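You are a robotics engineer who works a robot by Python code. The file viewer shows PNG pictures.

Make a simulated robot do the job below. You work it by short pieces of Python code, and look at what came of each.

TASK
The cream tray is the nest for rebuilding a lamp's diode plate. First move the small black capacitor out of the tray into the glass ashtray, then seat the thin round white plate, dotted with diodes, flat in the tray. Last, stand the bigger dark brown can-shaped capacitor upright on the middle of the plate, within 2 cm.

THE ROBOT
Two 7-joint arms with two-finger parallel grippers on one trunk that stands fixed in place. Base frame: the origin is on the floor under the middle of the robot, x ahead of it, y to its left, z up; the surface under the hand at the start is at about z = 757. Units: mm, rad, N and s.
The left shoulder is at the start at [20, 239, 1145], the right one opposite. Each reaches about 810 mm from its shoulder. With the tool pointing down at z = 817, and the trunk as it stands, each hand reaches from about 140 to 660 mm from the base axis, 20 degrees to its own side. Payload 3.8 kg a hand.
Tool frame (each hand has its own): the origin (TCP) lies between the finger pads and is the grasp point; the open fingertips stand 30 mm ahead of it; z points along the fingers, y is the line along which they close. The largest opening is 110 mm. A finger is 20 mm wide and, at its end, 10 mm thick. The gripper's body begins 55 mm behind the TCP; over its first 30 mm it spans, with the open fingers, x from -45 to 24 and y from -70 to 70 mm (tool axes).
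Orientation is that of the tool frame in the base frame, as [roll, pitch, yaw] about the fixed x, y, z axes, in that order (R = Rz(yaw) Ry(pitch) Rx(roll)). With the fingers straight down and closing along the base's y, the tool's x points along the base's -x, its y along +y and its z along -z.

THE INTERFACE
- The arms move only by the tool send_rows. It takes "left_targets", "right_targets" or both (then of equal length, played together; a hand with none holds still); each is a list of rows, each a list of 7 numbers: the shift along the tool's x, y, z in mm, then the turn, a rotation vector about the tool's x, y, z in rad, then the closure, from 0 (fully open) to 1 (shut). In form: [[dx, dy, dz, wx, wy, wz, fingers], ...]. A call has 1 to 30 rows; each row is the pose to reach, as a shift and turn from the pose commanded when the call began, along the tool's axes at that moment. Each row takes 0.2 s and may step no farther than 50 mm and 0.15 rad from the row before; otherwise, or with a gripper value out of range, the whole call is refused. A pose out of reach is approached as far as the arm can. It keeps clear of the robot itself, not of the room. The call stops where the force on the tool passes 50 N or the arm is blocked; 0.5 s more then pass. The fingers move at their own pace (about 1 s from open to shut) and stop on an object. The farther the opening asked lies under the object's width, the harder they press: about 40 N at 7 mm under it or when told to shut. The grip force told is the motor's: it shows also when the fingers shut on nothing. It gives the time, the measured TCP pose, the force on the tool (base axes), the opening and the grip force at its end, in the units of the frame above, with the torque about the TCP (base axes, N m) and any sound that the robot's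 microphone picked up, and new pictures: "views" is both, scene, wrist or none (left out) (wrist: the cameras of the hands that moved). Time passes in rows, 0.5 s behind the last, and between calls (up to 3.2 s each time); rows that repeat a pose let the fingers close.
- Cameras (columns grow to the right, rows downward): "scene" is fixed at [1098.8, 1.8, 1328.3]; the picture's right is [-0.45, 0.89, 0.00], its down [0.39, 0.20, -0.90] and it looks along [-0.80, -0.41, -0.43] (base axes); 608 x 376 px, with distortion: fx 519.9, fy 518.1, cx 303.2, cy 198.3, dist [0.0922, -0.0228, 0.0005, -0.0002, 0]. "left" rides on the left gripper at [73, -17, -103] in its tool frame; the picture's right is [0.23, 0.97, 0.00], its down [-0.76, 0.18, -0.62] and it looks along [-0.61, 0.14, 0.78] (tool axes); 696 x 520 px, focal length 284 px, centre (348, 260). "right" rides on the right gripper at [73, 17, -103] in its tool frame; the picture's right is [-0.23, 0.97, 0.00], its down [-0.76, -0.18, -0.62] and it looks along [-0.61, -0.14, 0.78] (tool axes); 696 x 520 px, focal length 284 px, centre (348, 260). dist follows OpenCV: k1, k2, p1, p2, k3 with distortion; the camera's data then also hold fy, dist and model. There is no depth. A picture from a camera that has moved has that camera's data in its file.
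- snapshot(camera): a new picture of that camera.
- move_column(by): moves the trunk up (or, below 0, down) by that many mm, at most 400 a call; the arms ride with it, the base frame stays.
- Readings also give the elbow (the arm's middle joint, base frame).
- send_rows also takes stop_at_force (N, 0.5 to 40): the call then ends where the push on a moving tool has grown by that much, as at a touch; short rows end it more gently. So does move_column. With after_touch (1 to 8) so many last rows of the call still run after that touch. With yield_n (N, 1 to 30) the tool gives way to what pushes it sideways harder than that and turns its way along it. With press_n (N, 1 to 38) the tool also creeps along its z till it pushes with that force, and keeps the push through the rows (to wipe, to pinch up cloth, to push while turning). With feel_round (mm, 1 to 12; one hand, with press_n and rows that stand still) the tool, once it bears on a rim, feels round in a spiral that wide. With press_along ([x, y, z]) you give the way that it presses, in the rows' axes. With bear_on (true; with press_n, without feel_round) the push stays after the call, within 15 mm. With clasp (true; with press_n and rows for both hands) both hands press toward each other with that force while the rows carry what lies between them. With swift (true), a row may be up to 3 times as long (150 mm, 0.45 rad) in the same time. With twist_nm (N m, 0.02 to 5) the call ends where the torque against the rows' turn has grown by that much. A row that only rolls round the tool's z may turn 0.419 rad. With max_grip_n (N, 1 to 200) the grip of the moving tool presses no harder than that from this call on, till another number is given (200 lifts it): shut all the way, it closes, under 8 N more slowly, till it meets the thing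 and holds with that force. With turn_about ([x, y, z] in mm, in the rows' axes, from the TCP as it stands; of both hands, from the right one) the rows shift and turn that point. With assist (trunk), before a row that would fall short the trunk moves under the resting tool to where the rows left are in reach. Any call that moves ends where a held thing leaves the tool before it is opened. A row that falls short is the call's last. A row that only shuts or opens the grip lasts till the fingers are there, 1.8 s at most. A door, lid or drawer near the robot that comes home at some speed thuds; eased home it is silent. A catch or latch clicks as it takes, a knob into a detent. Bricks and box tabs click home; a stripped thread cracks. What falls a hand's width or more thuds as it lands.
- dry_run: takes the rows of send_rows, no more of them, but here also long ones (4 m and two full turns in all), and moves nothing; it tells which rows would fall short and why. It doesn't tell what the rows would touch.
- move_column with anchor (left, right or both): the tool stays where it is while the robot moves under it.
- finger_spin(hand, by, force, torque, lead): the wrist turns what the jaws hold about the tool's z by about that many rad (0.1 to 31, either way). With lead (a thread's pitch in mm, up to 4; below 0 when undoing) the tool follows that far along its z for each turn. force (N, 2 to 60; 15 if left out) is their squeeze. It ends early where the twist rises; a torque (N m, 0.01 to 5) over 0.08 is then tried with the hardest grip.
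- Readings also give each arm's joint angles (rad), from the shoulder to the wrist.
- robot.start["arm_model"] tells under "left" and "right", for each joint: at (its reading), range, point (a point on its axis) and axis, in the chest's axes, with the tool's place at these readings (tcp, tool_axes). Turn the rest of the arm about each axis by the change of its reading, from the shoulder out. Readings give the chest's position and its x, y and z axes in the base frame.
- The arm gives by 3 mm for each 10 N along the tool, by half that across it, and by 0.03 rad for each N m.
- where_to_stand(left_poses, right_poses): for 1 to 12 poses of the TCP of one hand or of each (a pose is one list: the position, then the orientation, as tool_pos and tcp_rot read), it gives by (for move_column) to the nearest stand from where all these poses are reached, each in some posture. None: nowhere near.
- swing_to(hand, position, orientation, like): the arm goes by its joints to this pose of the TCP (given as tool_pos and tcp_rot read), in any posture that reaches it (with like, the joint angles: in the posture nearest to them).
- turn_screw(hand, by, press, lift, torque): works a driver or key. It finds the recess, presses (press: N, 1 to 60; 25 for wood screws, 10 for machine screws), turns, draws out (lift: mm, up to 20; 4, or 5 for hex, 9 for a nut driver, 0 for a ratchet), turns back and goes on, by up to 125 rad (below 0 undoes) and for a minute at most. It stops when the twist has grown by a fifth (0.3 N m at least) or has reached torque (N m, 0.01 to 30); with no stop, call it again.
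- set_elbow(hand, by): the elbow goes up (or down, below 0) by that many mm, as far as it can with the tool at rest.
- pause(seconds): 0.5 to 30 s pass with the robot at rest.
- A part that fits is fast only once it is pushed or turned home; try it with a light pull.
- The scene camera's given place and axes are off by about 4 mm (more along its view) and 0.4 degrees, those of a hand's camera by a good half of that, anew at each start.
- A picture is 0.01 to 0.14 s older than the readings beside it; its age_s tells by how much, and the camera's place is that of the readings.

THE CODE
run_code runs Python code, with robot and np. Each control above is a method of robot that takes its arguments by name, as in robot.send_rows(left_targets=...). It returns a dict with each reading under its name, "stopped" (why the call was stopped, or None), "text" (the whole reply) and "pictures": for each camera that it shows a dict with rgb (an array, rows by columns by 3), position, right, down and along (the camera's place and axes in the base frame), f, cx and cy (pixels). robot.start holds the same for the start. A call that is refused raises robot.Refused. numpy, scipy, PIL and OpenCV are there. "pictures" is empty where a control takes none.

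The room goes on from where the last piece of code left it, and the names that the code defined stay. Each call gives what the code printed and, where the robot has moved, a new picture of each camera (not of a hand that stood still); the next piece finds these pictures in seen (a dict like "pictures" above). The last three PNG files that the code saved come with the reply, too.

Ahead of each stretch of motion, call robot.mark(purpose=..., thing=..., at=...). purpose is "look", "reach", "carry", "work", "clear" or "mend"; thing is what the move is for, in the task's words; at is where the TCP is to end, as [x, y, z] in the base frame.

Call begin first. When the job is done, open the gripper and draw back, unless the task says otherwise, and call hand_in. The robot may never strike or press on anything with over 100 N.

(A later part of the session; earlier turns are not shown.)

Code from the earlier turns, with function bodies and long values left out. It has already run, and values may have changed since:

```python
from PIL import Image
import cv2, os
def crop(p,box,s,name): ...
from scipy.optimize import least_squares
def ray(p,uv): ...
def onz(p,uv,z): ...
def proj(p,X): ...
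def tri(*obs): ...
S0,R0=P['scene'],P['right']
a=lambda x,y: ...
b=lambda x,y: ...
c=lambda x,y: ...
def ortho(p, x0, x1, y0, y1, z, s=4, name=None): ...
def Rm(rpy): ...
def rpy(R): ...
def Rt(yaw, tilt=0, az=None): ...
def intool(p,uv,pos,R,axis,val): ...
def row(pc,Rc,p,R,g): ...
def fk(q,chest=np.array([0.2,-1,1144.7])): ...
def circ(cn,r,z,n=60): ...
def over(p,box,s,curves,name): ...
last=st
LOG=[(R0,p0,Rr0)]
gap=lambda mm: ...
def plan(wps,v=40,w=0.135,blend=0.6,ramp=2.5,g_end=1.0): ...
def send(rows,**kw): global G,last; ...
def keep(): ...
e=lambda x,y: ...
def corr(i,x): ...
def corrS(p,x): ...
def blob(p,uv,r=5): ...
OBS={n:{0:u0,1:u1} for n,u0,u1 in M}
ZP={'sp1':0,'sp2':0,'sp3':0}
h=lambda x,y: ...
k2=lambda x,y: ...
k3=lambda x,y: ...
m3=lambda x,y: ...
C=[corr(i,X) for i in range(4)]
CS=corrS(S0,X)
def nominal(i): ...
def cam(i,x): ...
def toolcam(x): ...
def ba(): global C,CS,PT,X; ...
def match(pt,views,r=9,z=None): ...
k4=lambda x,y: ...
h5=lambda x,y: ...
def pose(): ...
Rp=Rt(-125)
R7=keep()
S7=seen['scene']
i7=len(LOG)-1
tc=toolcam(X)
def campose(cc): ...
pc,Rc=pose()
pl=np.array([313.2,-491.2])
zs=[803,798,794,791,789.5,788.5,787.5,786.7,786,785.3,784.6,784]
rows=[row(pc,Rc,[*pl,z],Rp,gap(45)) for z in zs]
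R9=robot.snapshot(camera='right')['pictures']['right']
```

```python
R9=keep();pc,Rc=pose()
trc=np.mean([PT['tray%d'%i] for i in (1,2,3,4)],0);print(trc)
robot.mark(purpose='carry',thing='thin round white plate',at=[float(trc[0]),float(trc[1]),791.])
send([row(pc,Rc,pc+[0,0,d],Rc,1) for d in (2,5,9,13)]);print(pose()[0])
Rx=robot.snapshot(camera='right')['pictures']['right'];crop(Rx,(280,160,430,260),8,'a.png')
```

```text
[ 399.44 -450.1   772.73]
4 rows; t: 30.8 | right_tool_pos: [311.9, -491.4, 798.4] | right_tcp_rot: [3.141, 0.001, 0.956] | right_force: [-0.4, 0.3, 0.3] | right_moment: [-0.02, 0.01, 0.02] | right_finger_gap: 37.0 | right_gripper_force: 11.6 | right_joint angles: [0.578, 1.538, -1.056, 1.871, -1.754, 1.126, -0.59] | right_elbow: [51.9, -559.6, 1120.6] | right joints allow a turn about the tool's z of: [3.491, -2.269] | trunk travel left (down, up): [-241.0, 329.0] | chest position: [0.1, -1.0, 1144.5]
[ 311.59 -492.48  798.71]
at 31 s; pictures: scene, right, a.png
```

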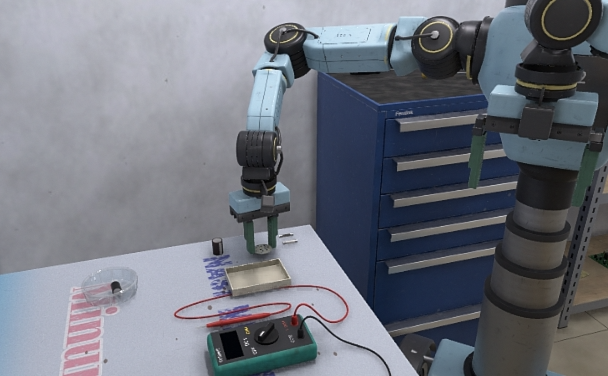

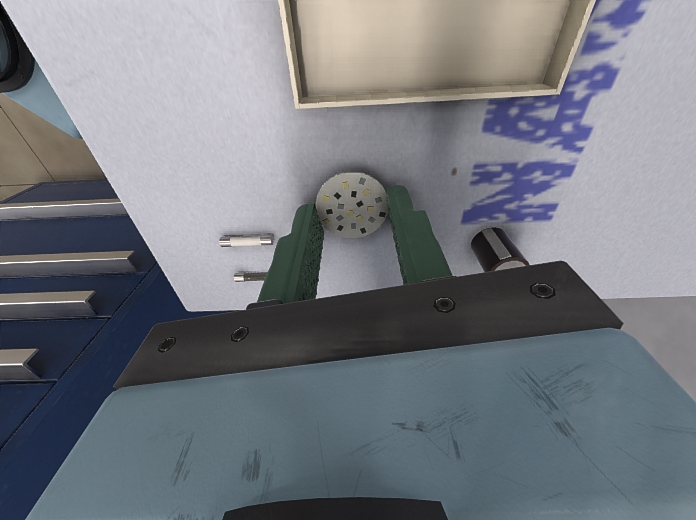

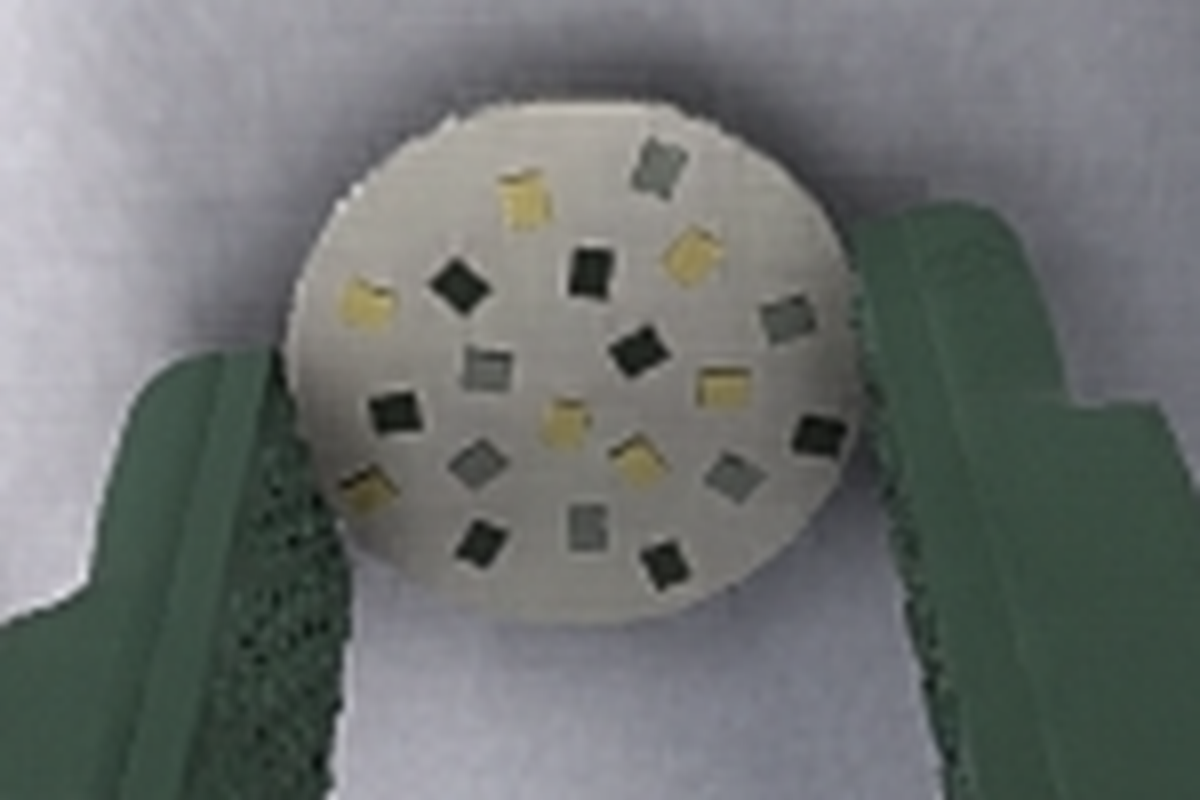

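```python
pc,Rc=pose();tg=np.array([399.5,-450.3])
rows=plan([([pc[0]+3,pc[1]+1.5,819],Rp,1),([*tg,819],Rp,1),([*tg,799],Rp,1)],v=16,ramp=2,blend=.5)
d=robot.dry_run(right_targets=rows)['text'];print(len(rows),d)
if 'every row' in d:
    robot.mark(purpose='carry',thing='thin round white plate',at=[399.5,-450.3,791.])
    send(rows)
    if not last['stopped'] and last['right_finger_gap']>35:
        pc,Rc=pose()
        send([row(pc,Rc,[*tg,z],Rp,1) for z in (796,794,793,792,791,790,789,788,787,786)],stop_at_force=2.5);print(pose()[0])
Rx=robot.snapshot(camera='right')['pictures']['right'];crop(Rx,(230,100,480,300),5,'a.png')
```

```text
11 every row is in reach
11 rows; t: 33.3 | right_tool_pos: [399.1, -449.9, 799.0] | right_tcp_rot: [-3.141, 0.003, 0.965] | right_force: [-0.1, -0.4, 0.6] | right_moment: [0.0, -0.01, 0.02] | right_finger_gap: 37.0 | right_gripper_force: 11.6 | right_joint angles: [0.723, 1.222, -0.981, 1.665, -1.859, 1.379, -0.574] | right_elbow: [121.1, -530.2, 1057.4] | right joints allow a turn about the tool's z of: [4.014, -2.443] | trunk travel left (down, up): [-241.0, 329.0] | chest position: [0.1, -1.0, 1144.4]
10 rows; t: 35.0 | right_tool_pos: [398.7, -450.6, 791.9] | right_tcp_rot: [3.137, 0.001, 0.957] | right_force: [-0.3, 0.4, 0.4] | right_moment: [0.0, -0.02, 0.01] | right_finger_gap: 37.0 | right_gripper_force: 12.0 | right_joint angles: [0.71, 1.216, -0.984, 1.66, -1.868, 1.358, -0.565] | right_elbow: [120.2, -534.5, 1053.6] | right joints allow a turn about the tool's z of: [3.665, -2.443] | trunk travel left (down, up): [-241.0, 329.0] | chest position: [-0.0, -1.0, 1144.4] | stopped in row 6 (right hand): the force on the tool changed by as much as was asked; the commanded pose now lies on the row's line, as far along as the tool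 got
[ 399.38 -450.38  792.3 ]
at 35 s; pictures: scene, right, a.png
```

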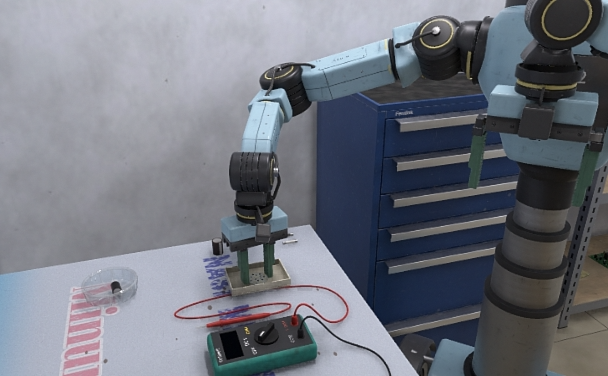

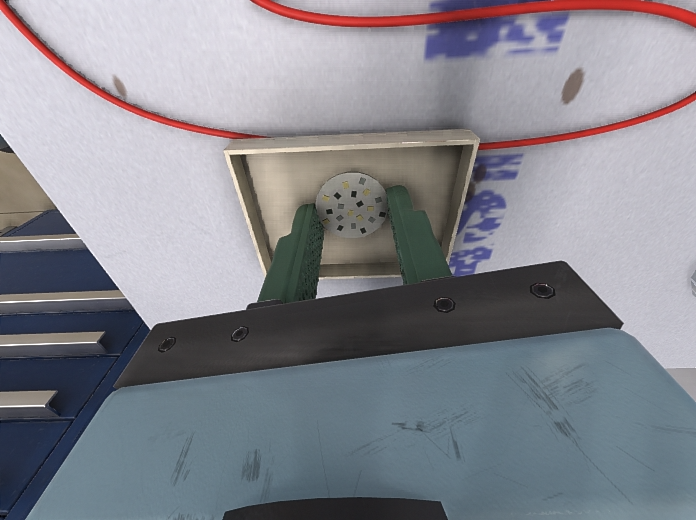

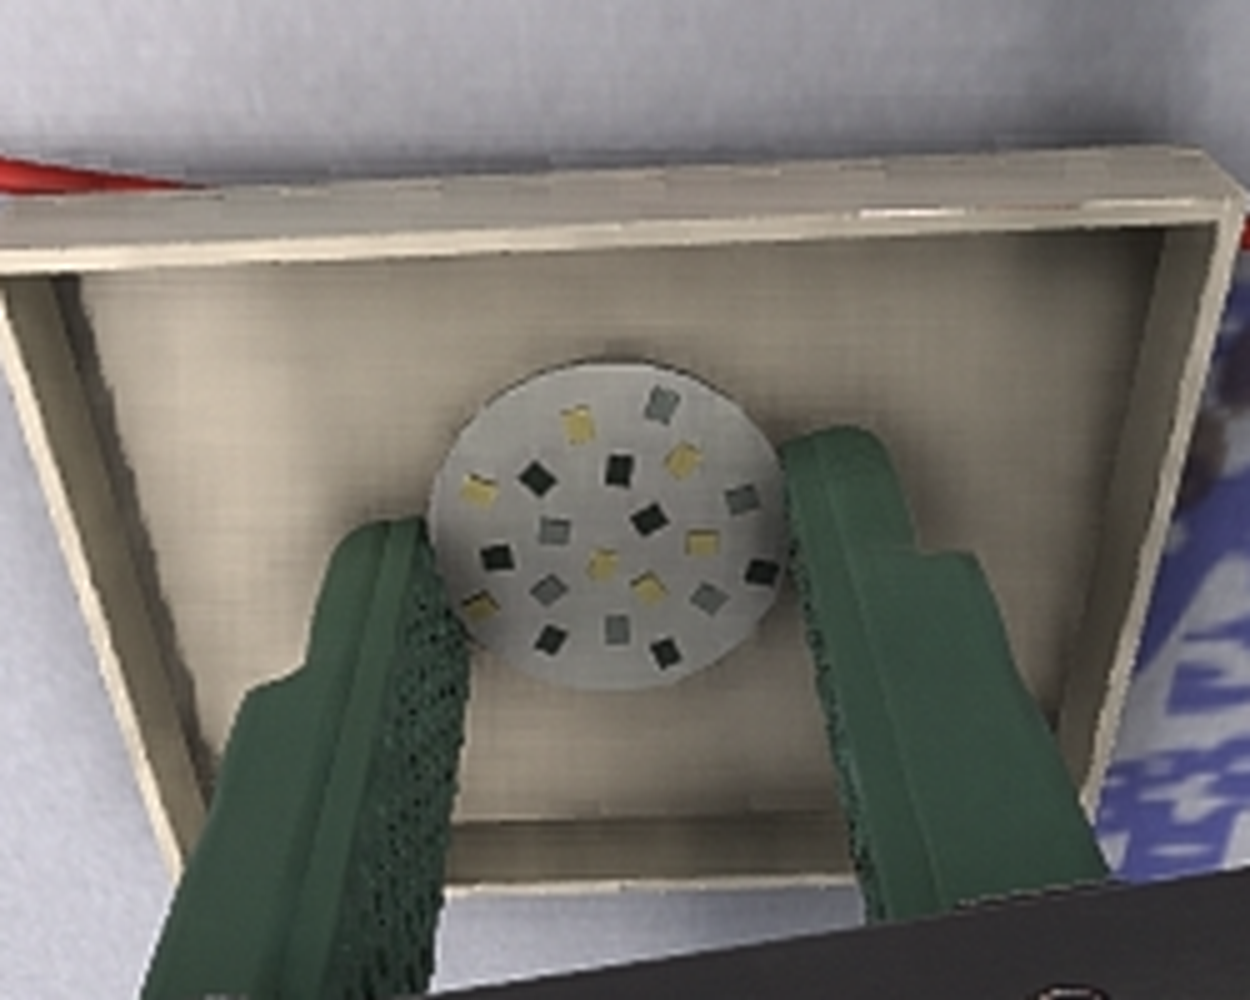

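```python
R10=keep();pc,Rc=pose()
plate_pos=onz(corr(len(LOG)-1,X),(230+611/5,100+533/5),763);print(plate_pos)
robot.mark(purpose='clear',thing='thin round white plate',at=[float(pc[0]),float(pc[1]),float(pc[2]+22)])
send([[0,0,0,0,0,0,gap(45)]]+[[0,0,-d,0,0,0,gap(45)] for d in (4,12,22)])
pc,Rc=pose();can=PT['cantop'][:2]
rows=plan([([pc[0],pc[1]-3,840],Rp,gap(45)),([*can,842],Rp,gap(45)),([*can,828],Rp,gap(45))],v=28,ramp=2,blend=.5)
d=robot.dry_run(right_targets=rows)['text'];print(len(rows),d)
if 'every row' in d and not last['stopped']:
    robot.mark(purpose='reach',thing='dark brown can-shaped capacitor',at=[float(can[0]),float(can[1]),794.])
    send(rows);print(pose()[0])
Rx=robot.snapshot(camera='right')['pictures']['right'];crop(Rx,(280,160,430,260),8,'a.png')
```

```text
[ 402.51 -447.35  763.  ]
4 rows; t: 36.4 | right_tool_pos: [399.3, -449.4, 814.2] | right_tcp_rot: [3.141, -0.005, 0.957] | right_force: [0.3, -0.3, -0.9] | right_moment: [0.05, 0.0, -0.01] | right_finger_gap: 44.7 | right_gripper_force: 0.0 | right_joint angles: [0.735, 1.241, -0.965, 1.691, -1.838, 1.401, -0.564] | right_elbow: [117.6, -536.5, 1057.7] | right joints allow a turn about the tool's z of: [3.491, -2.443] | trunk travel left (down, up): [-241.0, 329.0] | chest position: [-0.0, -0.9, 1144.5]
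8 every row is in reach
8 rows; t: 38.4 | right_tool_pos: [347.8, -574.0, 827.2] | right_tcp_rot: [-3.138, 0.005, 0.956] | right_force: [0.4, 0.7, 0.3] | right_moment: [0.02, 0.04, -0.01] | right_finger_gap: 44.7 | right_gripper_force: 0.1 | right_joint angles: [0.635, 1.482, -0.953, 1.546, -1.639, 1.26, -0.906] | right_elbow: [65.4, -556.9, 1111.7] | right joints allow a turn about the tool's z of: [3.84, -2.094] | trunk travel left (down, up): [-241.0, 329.0] | chest position: [0.1, -1.0, 1144.5]
[ 347.53 -574.22  827.43]
at 38 s; pictures: scene, right, a.png
```

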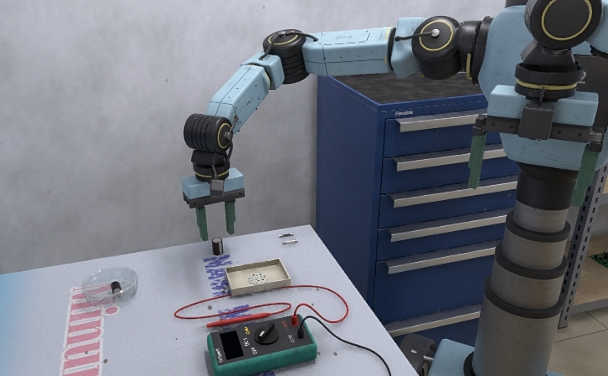

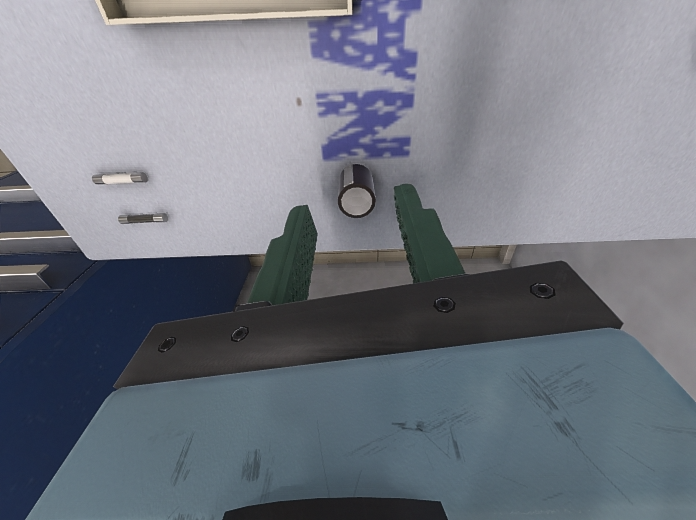

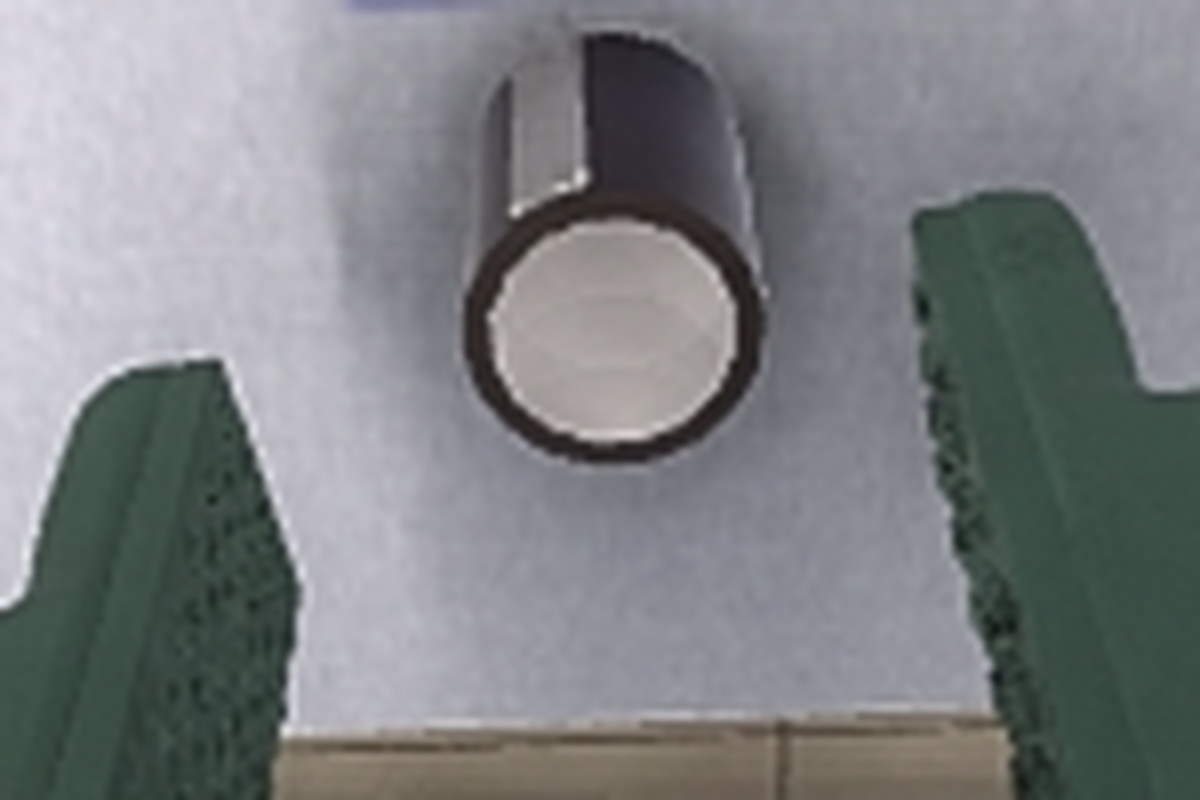

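```python
R11=keep();S11=seen['scene'];pc,Rc=pose()
ct=onz(corr(len(LOG)-1,X),(280+613/8,160+331/8),786.5);print(ct)
gp=np.array([*(ct[:2]+can)/2,794.5])
rows=plan([(gp,Rp,gap(34))],v=13,ramp=2);rows.append(rows[-1][:6]+[1.0])
robot.mark(purpose='reach',thing='dark brown can-shaped capacitor',at=[float(x) for x in gp])
send(rows,max_grip_n=20);print(gp,pose()[0])
crop(S11,(215,245,305,305),12,'a.png')
```

```text
[ 349.79 -574.73  786.5 ]
6 rows; t: 40.7 | right_tool_pos: [350.1, -574.4, 795.8] | right_tcp_rot: [-3.141, 0.0, 0.965] | right_force: [-0.2, 0.6, -1.1] | right_moment: [0.0, 0.01, -0.03] | right_finger_gap: 20.4 | right_gripper_force: 18.6 | right_joint angles: [0.604, 1.428, -0.972, 1.482, -1.662, 1.201, -0.934] | right_elbow: [74.7, -552.6, 1095.8] | right joints allow a turn about the tool's z of: [3.84, -1.92] | trunk travel left (down, up): [-241.0, 329.0] | chest position: [0.1, -1.0, 1144.5]
[ 349.11 -574.9   794.5 ] [ 350.47 -575.27  795.95]
at 41 s; pictures: scene, right, a.png
```

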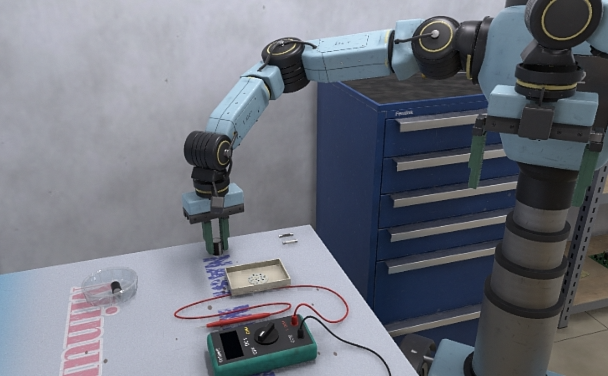

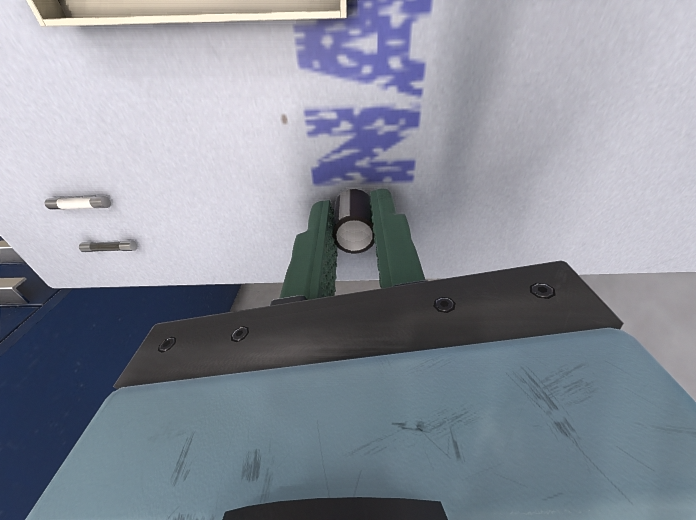

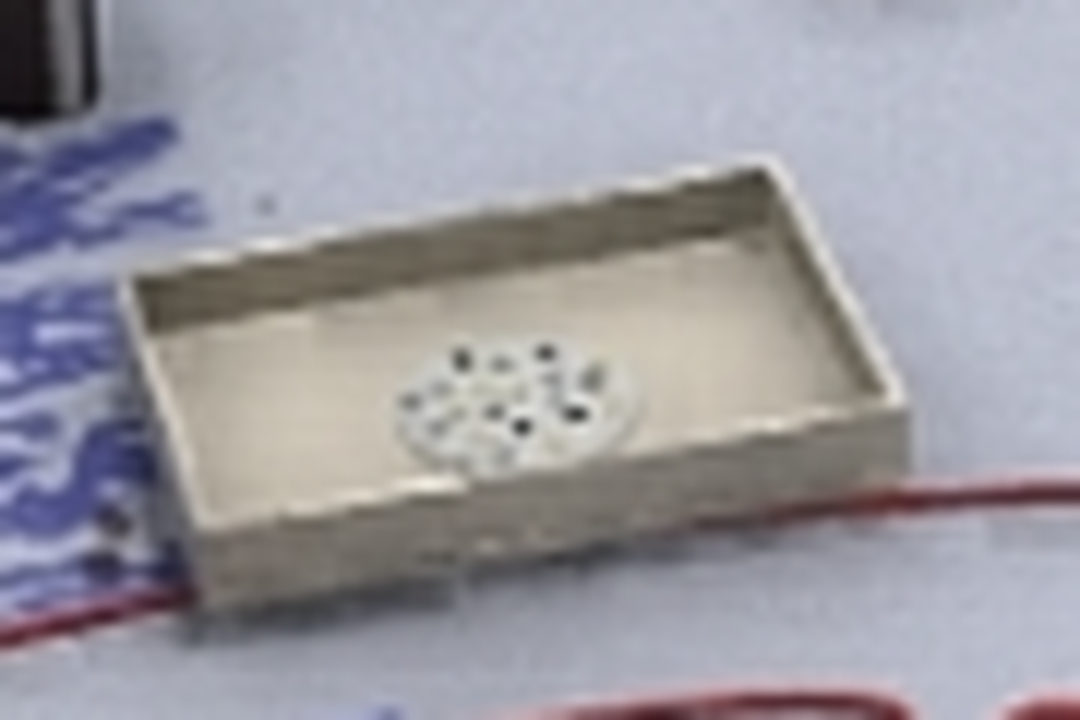

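```python
R12=keep();pc,Rc=pose()
ps=onz(CS,(215+521/12,245+405/12),763);print(ps,plate_pos)
o,dv=ray(tc,(354.3,236.3));off=o+dv*(9.4-o[2])/dv[2];print('can top in tool',off)
tg=((ps+plate_pos)/2-Rp@(off*[1,1,0]))[:2];print(tg)
rows=plan([([pc[0],pc[1]+2,838],Rp,1),([*tg,838],Rp,1),([*tg,811],Rp,1)],v=22,ramp=2,blend=.5)
d=robot.dry_run(right_targets=rows)['text'];print(len(rows),d)
if 'every row' in d:
    robot.mark(purpose='carry',thing='dark brown can-shaped capacitor',at=[float(tg[0]),float(tg[1]),802.])
    send(rows);print(pose()[0])
Rx=robot.snapshot(camera='right')['pictures']['right'];crop(Rx,(280,150,430,270),8,'a.png')
```

```text
[ 401.42 -446.21  763.  ] [ 402.51 -447.35  763.  ]
can top in tool [-2.36 -0.36  9.4 ]
[ 403.62 -445.05]
12 every row is in reach
12 rows; t: 43.5 | right_tool_pos: [404.0, -445.1, 809.7] | right_tcp_rot: [-3.141, 0.0, 0.958] | right_force: [0.2, 0.7, -0.1] | right_moment: [-0.01, 0.01, -0.01] | right_finger_gap: 20.4 | right_gripper_force: 18.7 | right_joint angles: [0.717, 1.21, -0.937, 1.676, -1.861, 1.421, -0.56] | right_elbow: [120.7, -531.8, 1055.5] | right joints allow a turn about the tool's z of: [4.014, -2.443] | trunk travel left (down, up): [-241.0, 329.0] | chest position: [0.1, -1.0, 1144.5]
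[ 403.92 -445.67  810.02]
at 44 s; pictures: scene, right, a.png
```

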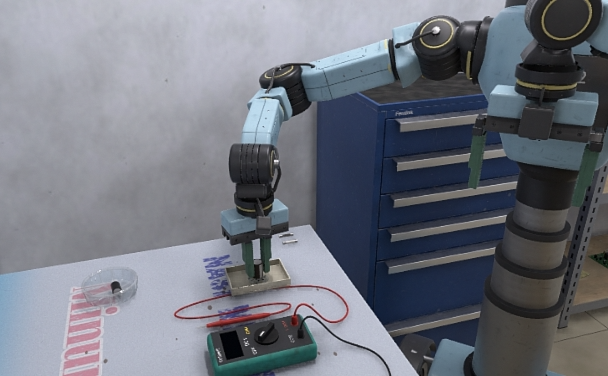

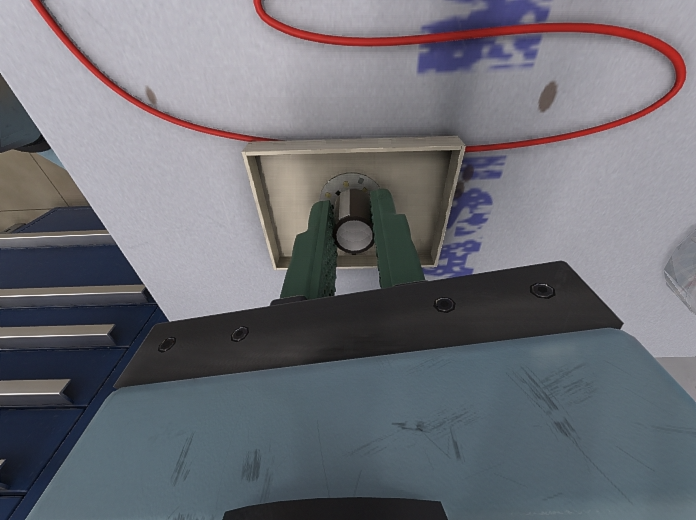

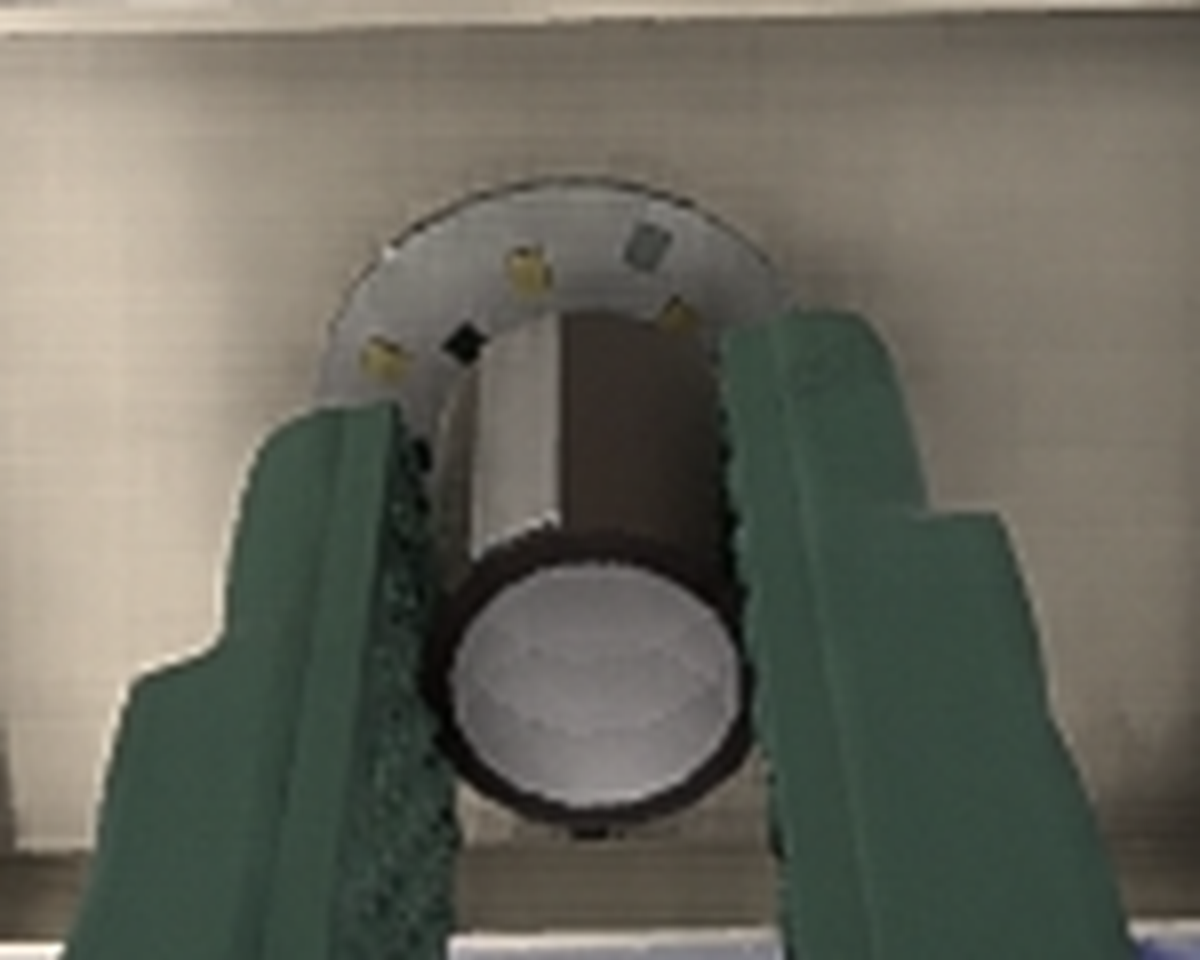

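```python
R13=keep();pc,Rc=pose();zt=pc[2]-763.3
Q=[]
for q in [(318,390),(345,300),(420,222),(500,192),(580,183),(680,203),(760,255),(795,298)]:
    o,dv=ray(tc,(280+q[0]/8,150+q[1]/8));Q.append((o+dv*(zt-.5-o[2])/dv[2])[:2])
Q=np.array(Q);s=least_squares(lambda c:np.linalg.norm(Q-c,axis=1)-19.2,[-2,0]);print(s.x,s.fun,off)
dl=np.clip(s.x-off[:2],-3,3)
rows=[[float(dl[0]*min(1,d/4)),float(dl[1]*min(1,d/4)),d,0,0,0,1] for d in (2,4,5.5,6.5,7.3,8,8.7,9.4,10.2,11,12)]
robot.mark(purpose='carry',thing='dark brown can-shaped capacitor',at=[float(x) for x in pc+Rc@np.array([*dl,8])])
send(rows,stop_at_force=2.5);print(pose()[0])
Rx=robot.snapshot(camera='right')['pictures']['right'];crop(Rx,(280,150,430,270),8,'a.png');crop(R12,(280,150,430,270),5,'b.png')
```

```text
[-3.77 -1.84] [-0.29  0.12  0.27 -0.07 -0.1  -0.03 -0.02 -0.04] [-2.36 -0.36  9.4 ]
11 rows; t: 46.0 | right_tool_pos: [401.9, -444.9, 800.1] | right_tcp_rot: [-3.14, 0.0, 0.957] | right_force: [0.5, -0.3, -0.7] | right_moment: [0.01, -0.01, -0.01] | right_finger_gap: 20.4 | right_gripper_force: 18.7 | right_joint angles: [0.703, 1.206, -0.942, 1.667, -1.868, 1.4, -0.564] | right_elbow: [122.1, -531.4, 1049.3] | right joints allow a turn about the tool's z of: [4.014, -2.443] | trunk travel left (down, up): [-241.0, 329.0] | chest position: [-0.0, -1.0, 1144.4] | stopped in row 10 (right hand): the force on the tool changed by as much as was asked; the commanded pose now lies on the row's line, as far along as the tool got
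[ 402.3  -445.81  801.03]
at 46 s; pictures: scene, right, a.png, b.png
```

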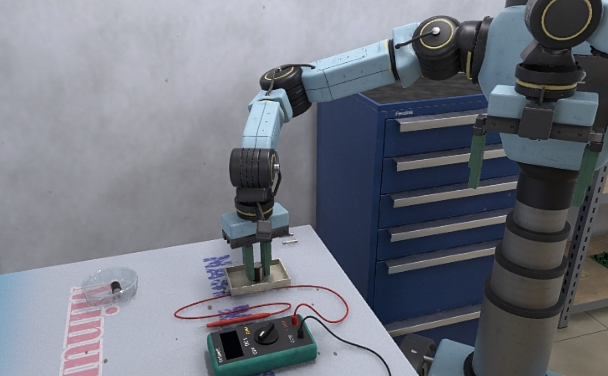

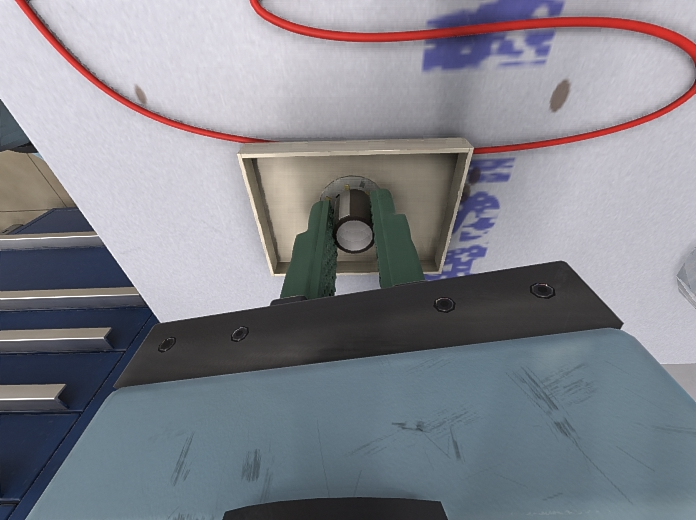

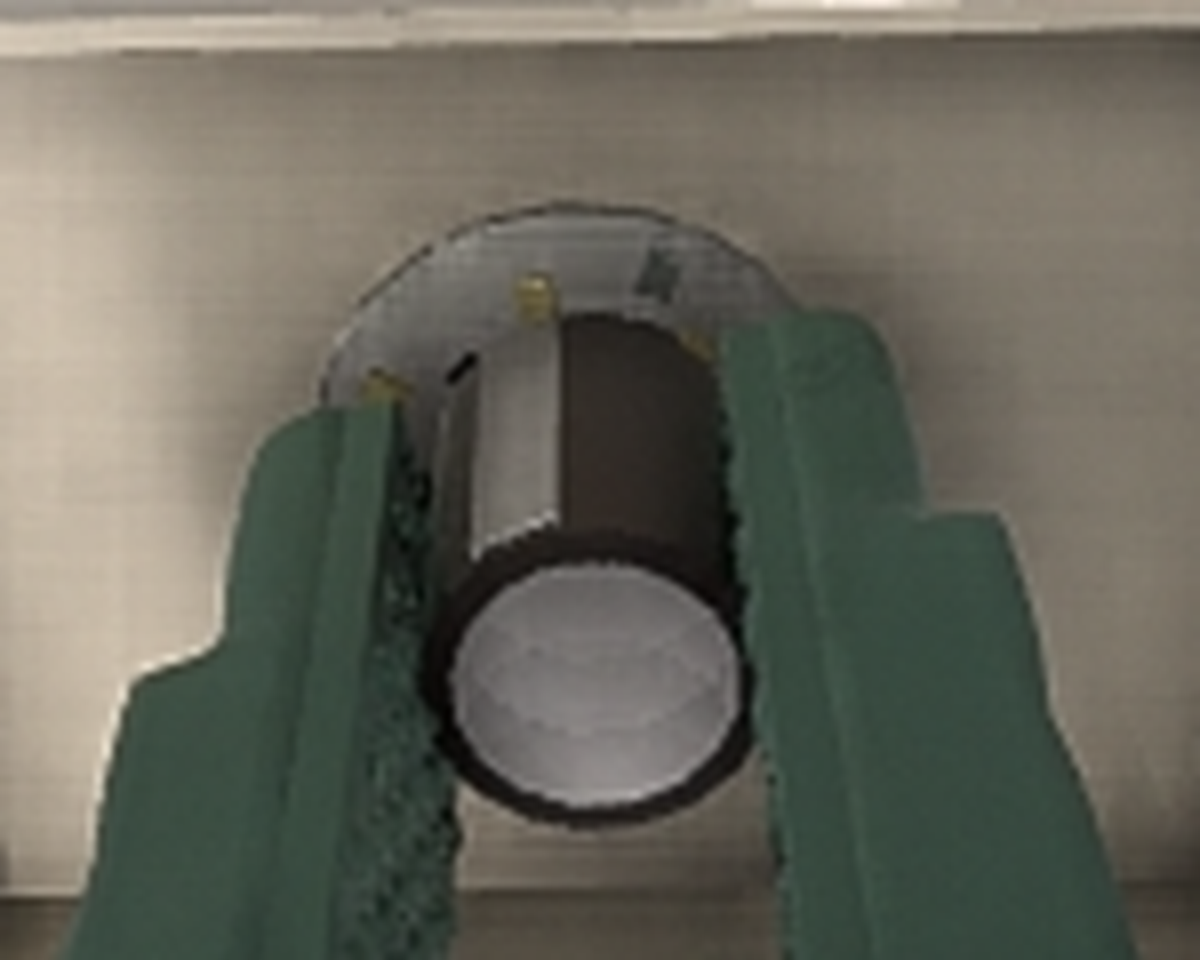

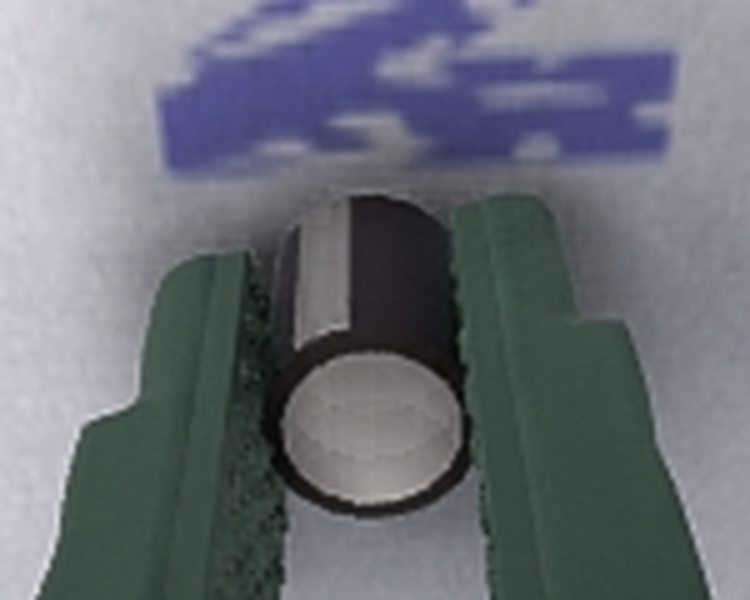

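```python
pc,Rc=pose();up=pc+[0,0,125]
rows=[[0,0,0,0,0,0,gap(36)]];G=gap(36)
rows+=plan([(pc+[0,0,25],Rc,gap(42)),(up,Rc,0.0)],v=24,ramp=2.5)
robot.mark(purpose='clear',thing='dark brown can-shaped capacitor',at=[float(x) for x in up])
send(rows)
Rx=robot.snapshot(camera='right')['pictures']['right'];crop(Rx,(280,85,430,205),8,'a.png')
Sx=robot.snapshot(camera='scene')['pictures']['scene'];crop(Sx,(70,215,370,365),4,'b.png')
Image.fromarray(np.clip(128+2*(Sx['rgb'][200:,40:420].astype(float)-S0['rgb'][200:,40:420]),0,255).astype(np.uint8)).resize((1140,528),Image.LANCZOS).save('c.png')
```

```text
9 rows; t: 48.5 | right_tool_pos: [401.3, -445.7, 926.6] | right_tcp_rot: [3.138, -0.003, 0.957] | right_force: [0.0, 0.9, 0.1] | right_moment: [0.01, -0.01, -0.01] | right_finger_gap: 109.8 | right_gripper_force: 0.1 | right_joint angles: [0.881, 1.286, -0.831, 1.791, -1.735, 1.674, -0.531] | right_elbow: [122.2, -542.2, 1087.9] | right joints allow a turn about the tool's z of: [3.491, -2.443] | trunk travel left (down, up): [-241.0, 329.0] | chest position: [0.1, -1.0, 1144.5]
at 48 s; pictures: scene, right, a.png, b.png, c.png
```

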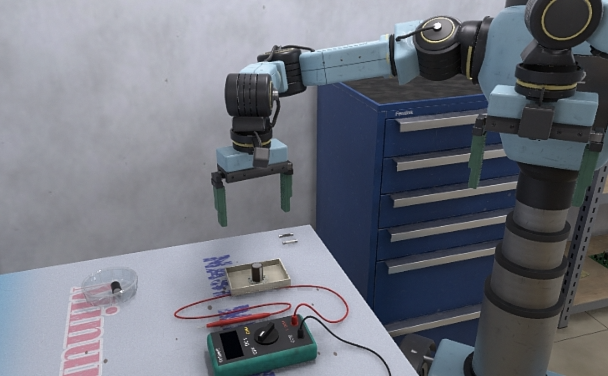

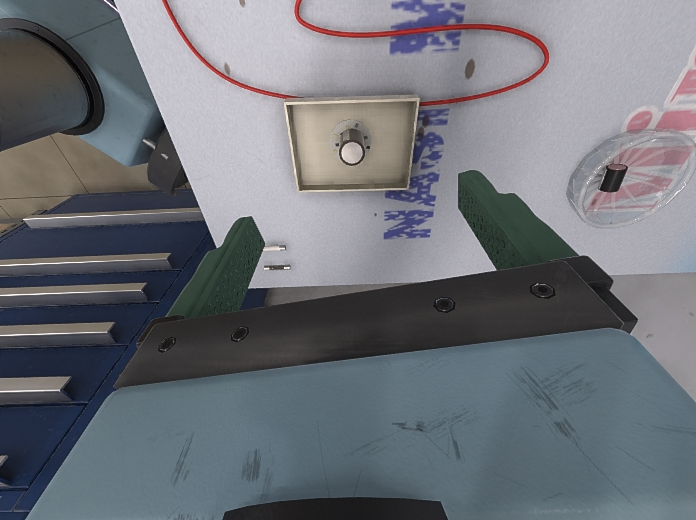

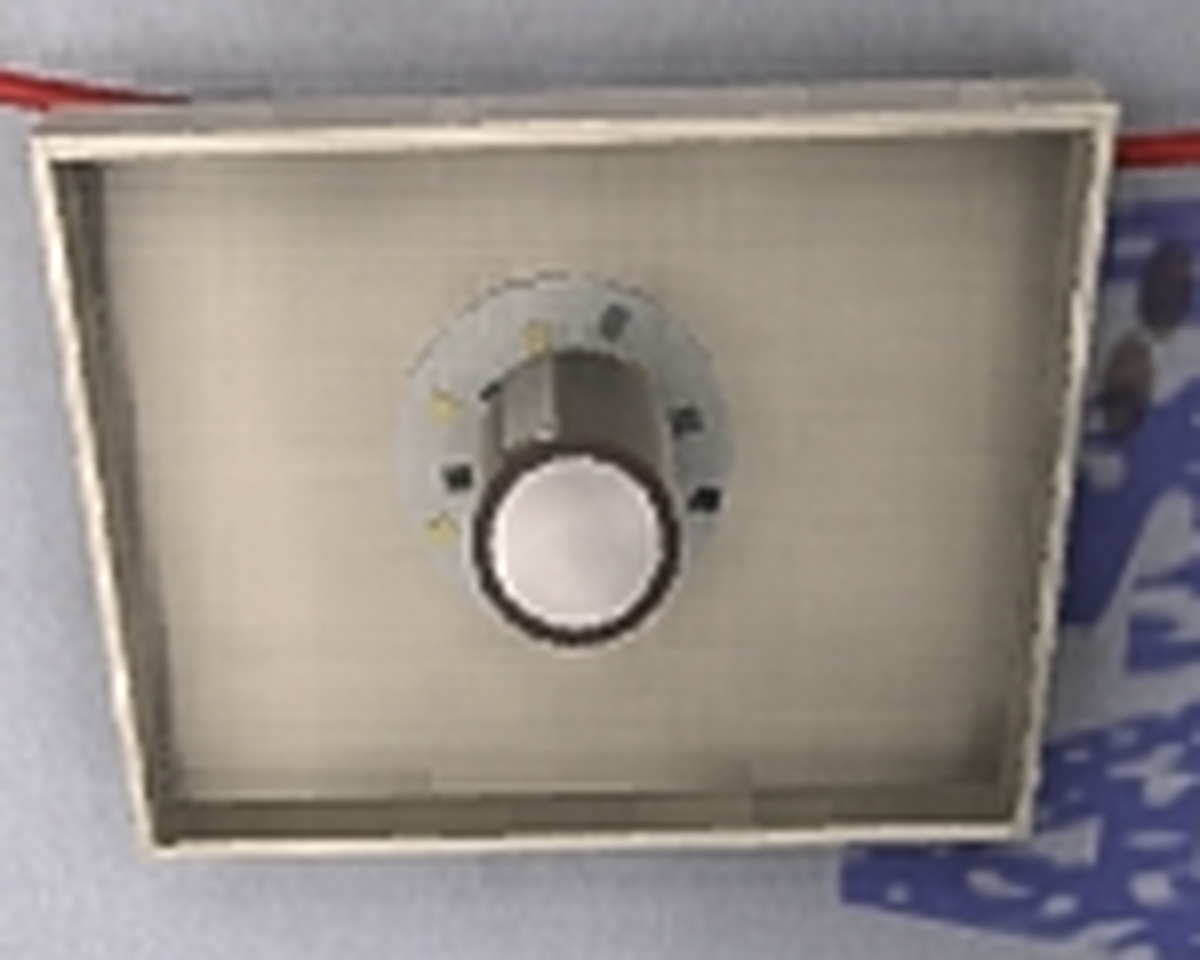

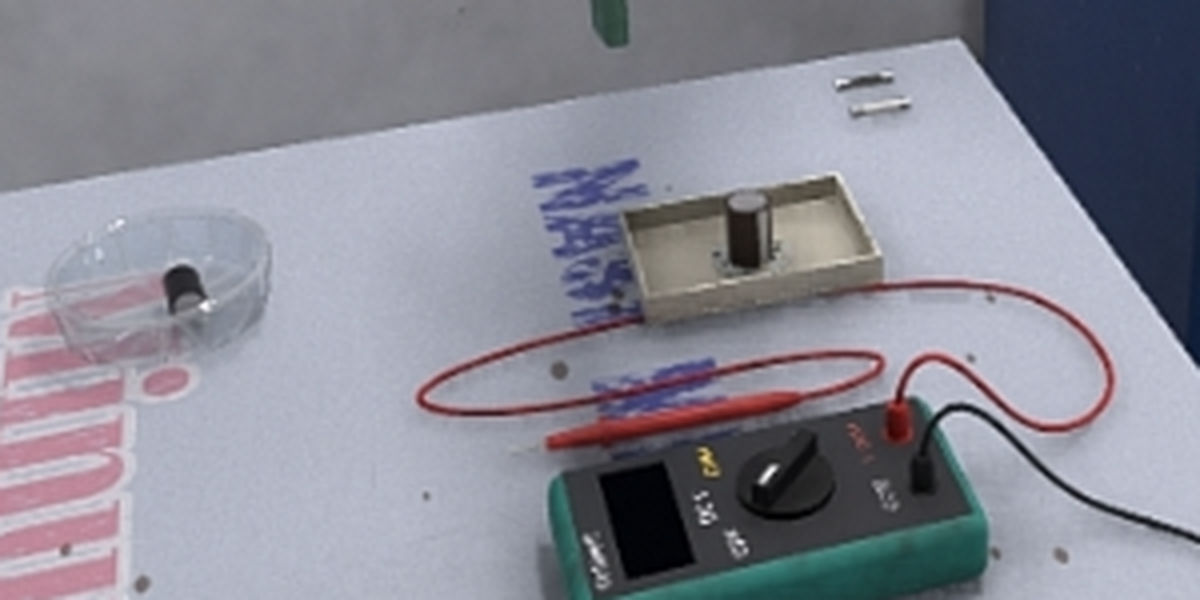

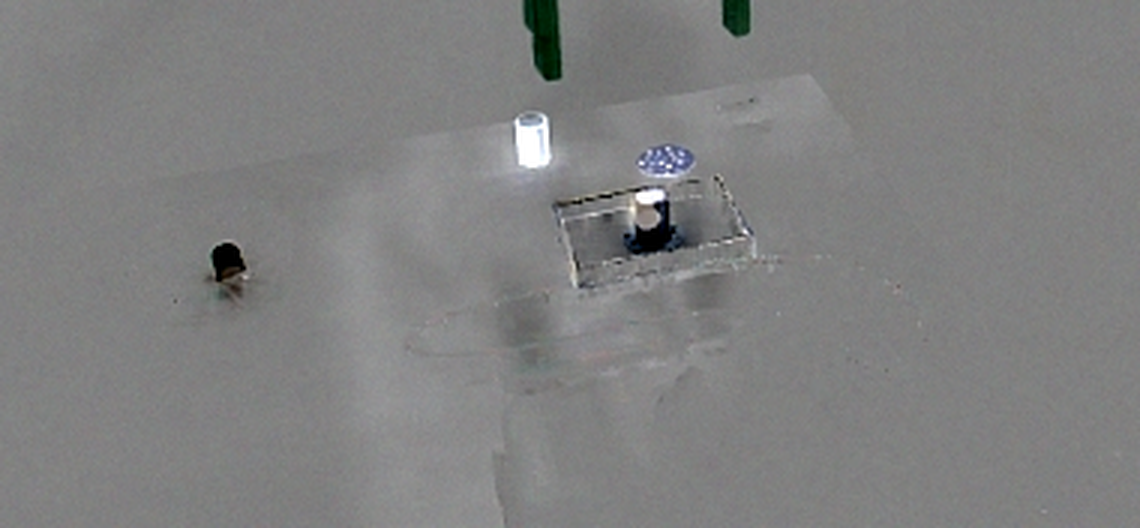

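```python
keep();Cf=corr(len(LOG)-1,X);kf=lambda x,y:(280+x/8,85+y/8)
Q=np.array([onz(Cf,kf(*q),763)[:2] for q in [(393,440),(430,335),(565,277),(700,345),(735,440),(705,535),(430,545)]])
s=least_squares(lambda c:np.linalg.norm(Q-c[:2],axis=1)-c[2],[400,-447,19]);t_=onz(Cf,kf(577,543),792)
print(s.x,t_,np.linalg.norm(s.x[:2]-t_[:2]))
for n,q in [('tray2',(30,136)),('tray3',(1118,102)),('tray4',(1031,836)),('tray1',(142,857))]:print(n,onz(Cf,kf(*q),PT[n][2])-PT[n])
```

```text
[ 401.69 -445.24   18.95] [ 401.92 -446.49  792.  ] 1.2678601282340056
tray2 [2.3  0.82 0.  ]
tray3 [-0.52 -0.03  0.  ]
tray4 [-1.9   0.26  0.  ]
tray1 [0.47 2.57 0.  ]
at 48 s; pictures: none, as the robot has not moved
```

Request:
hand_in()

```text
Handed in.
```

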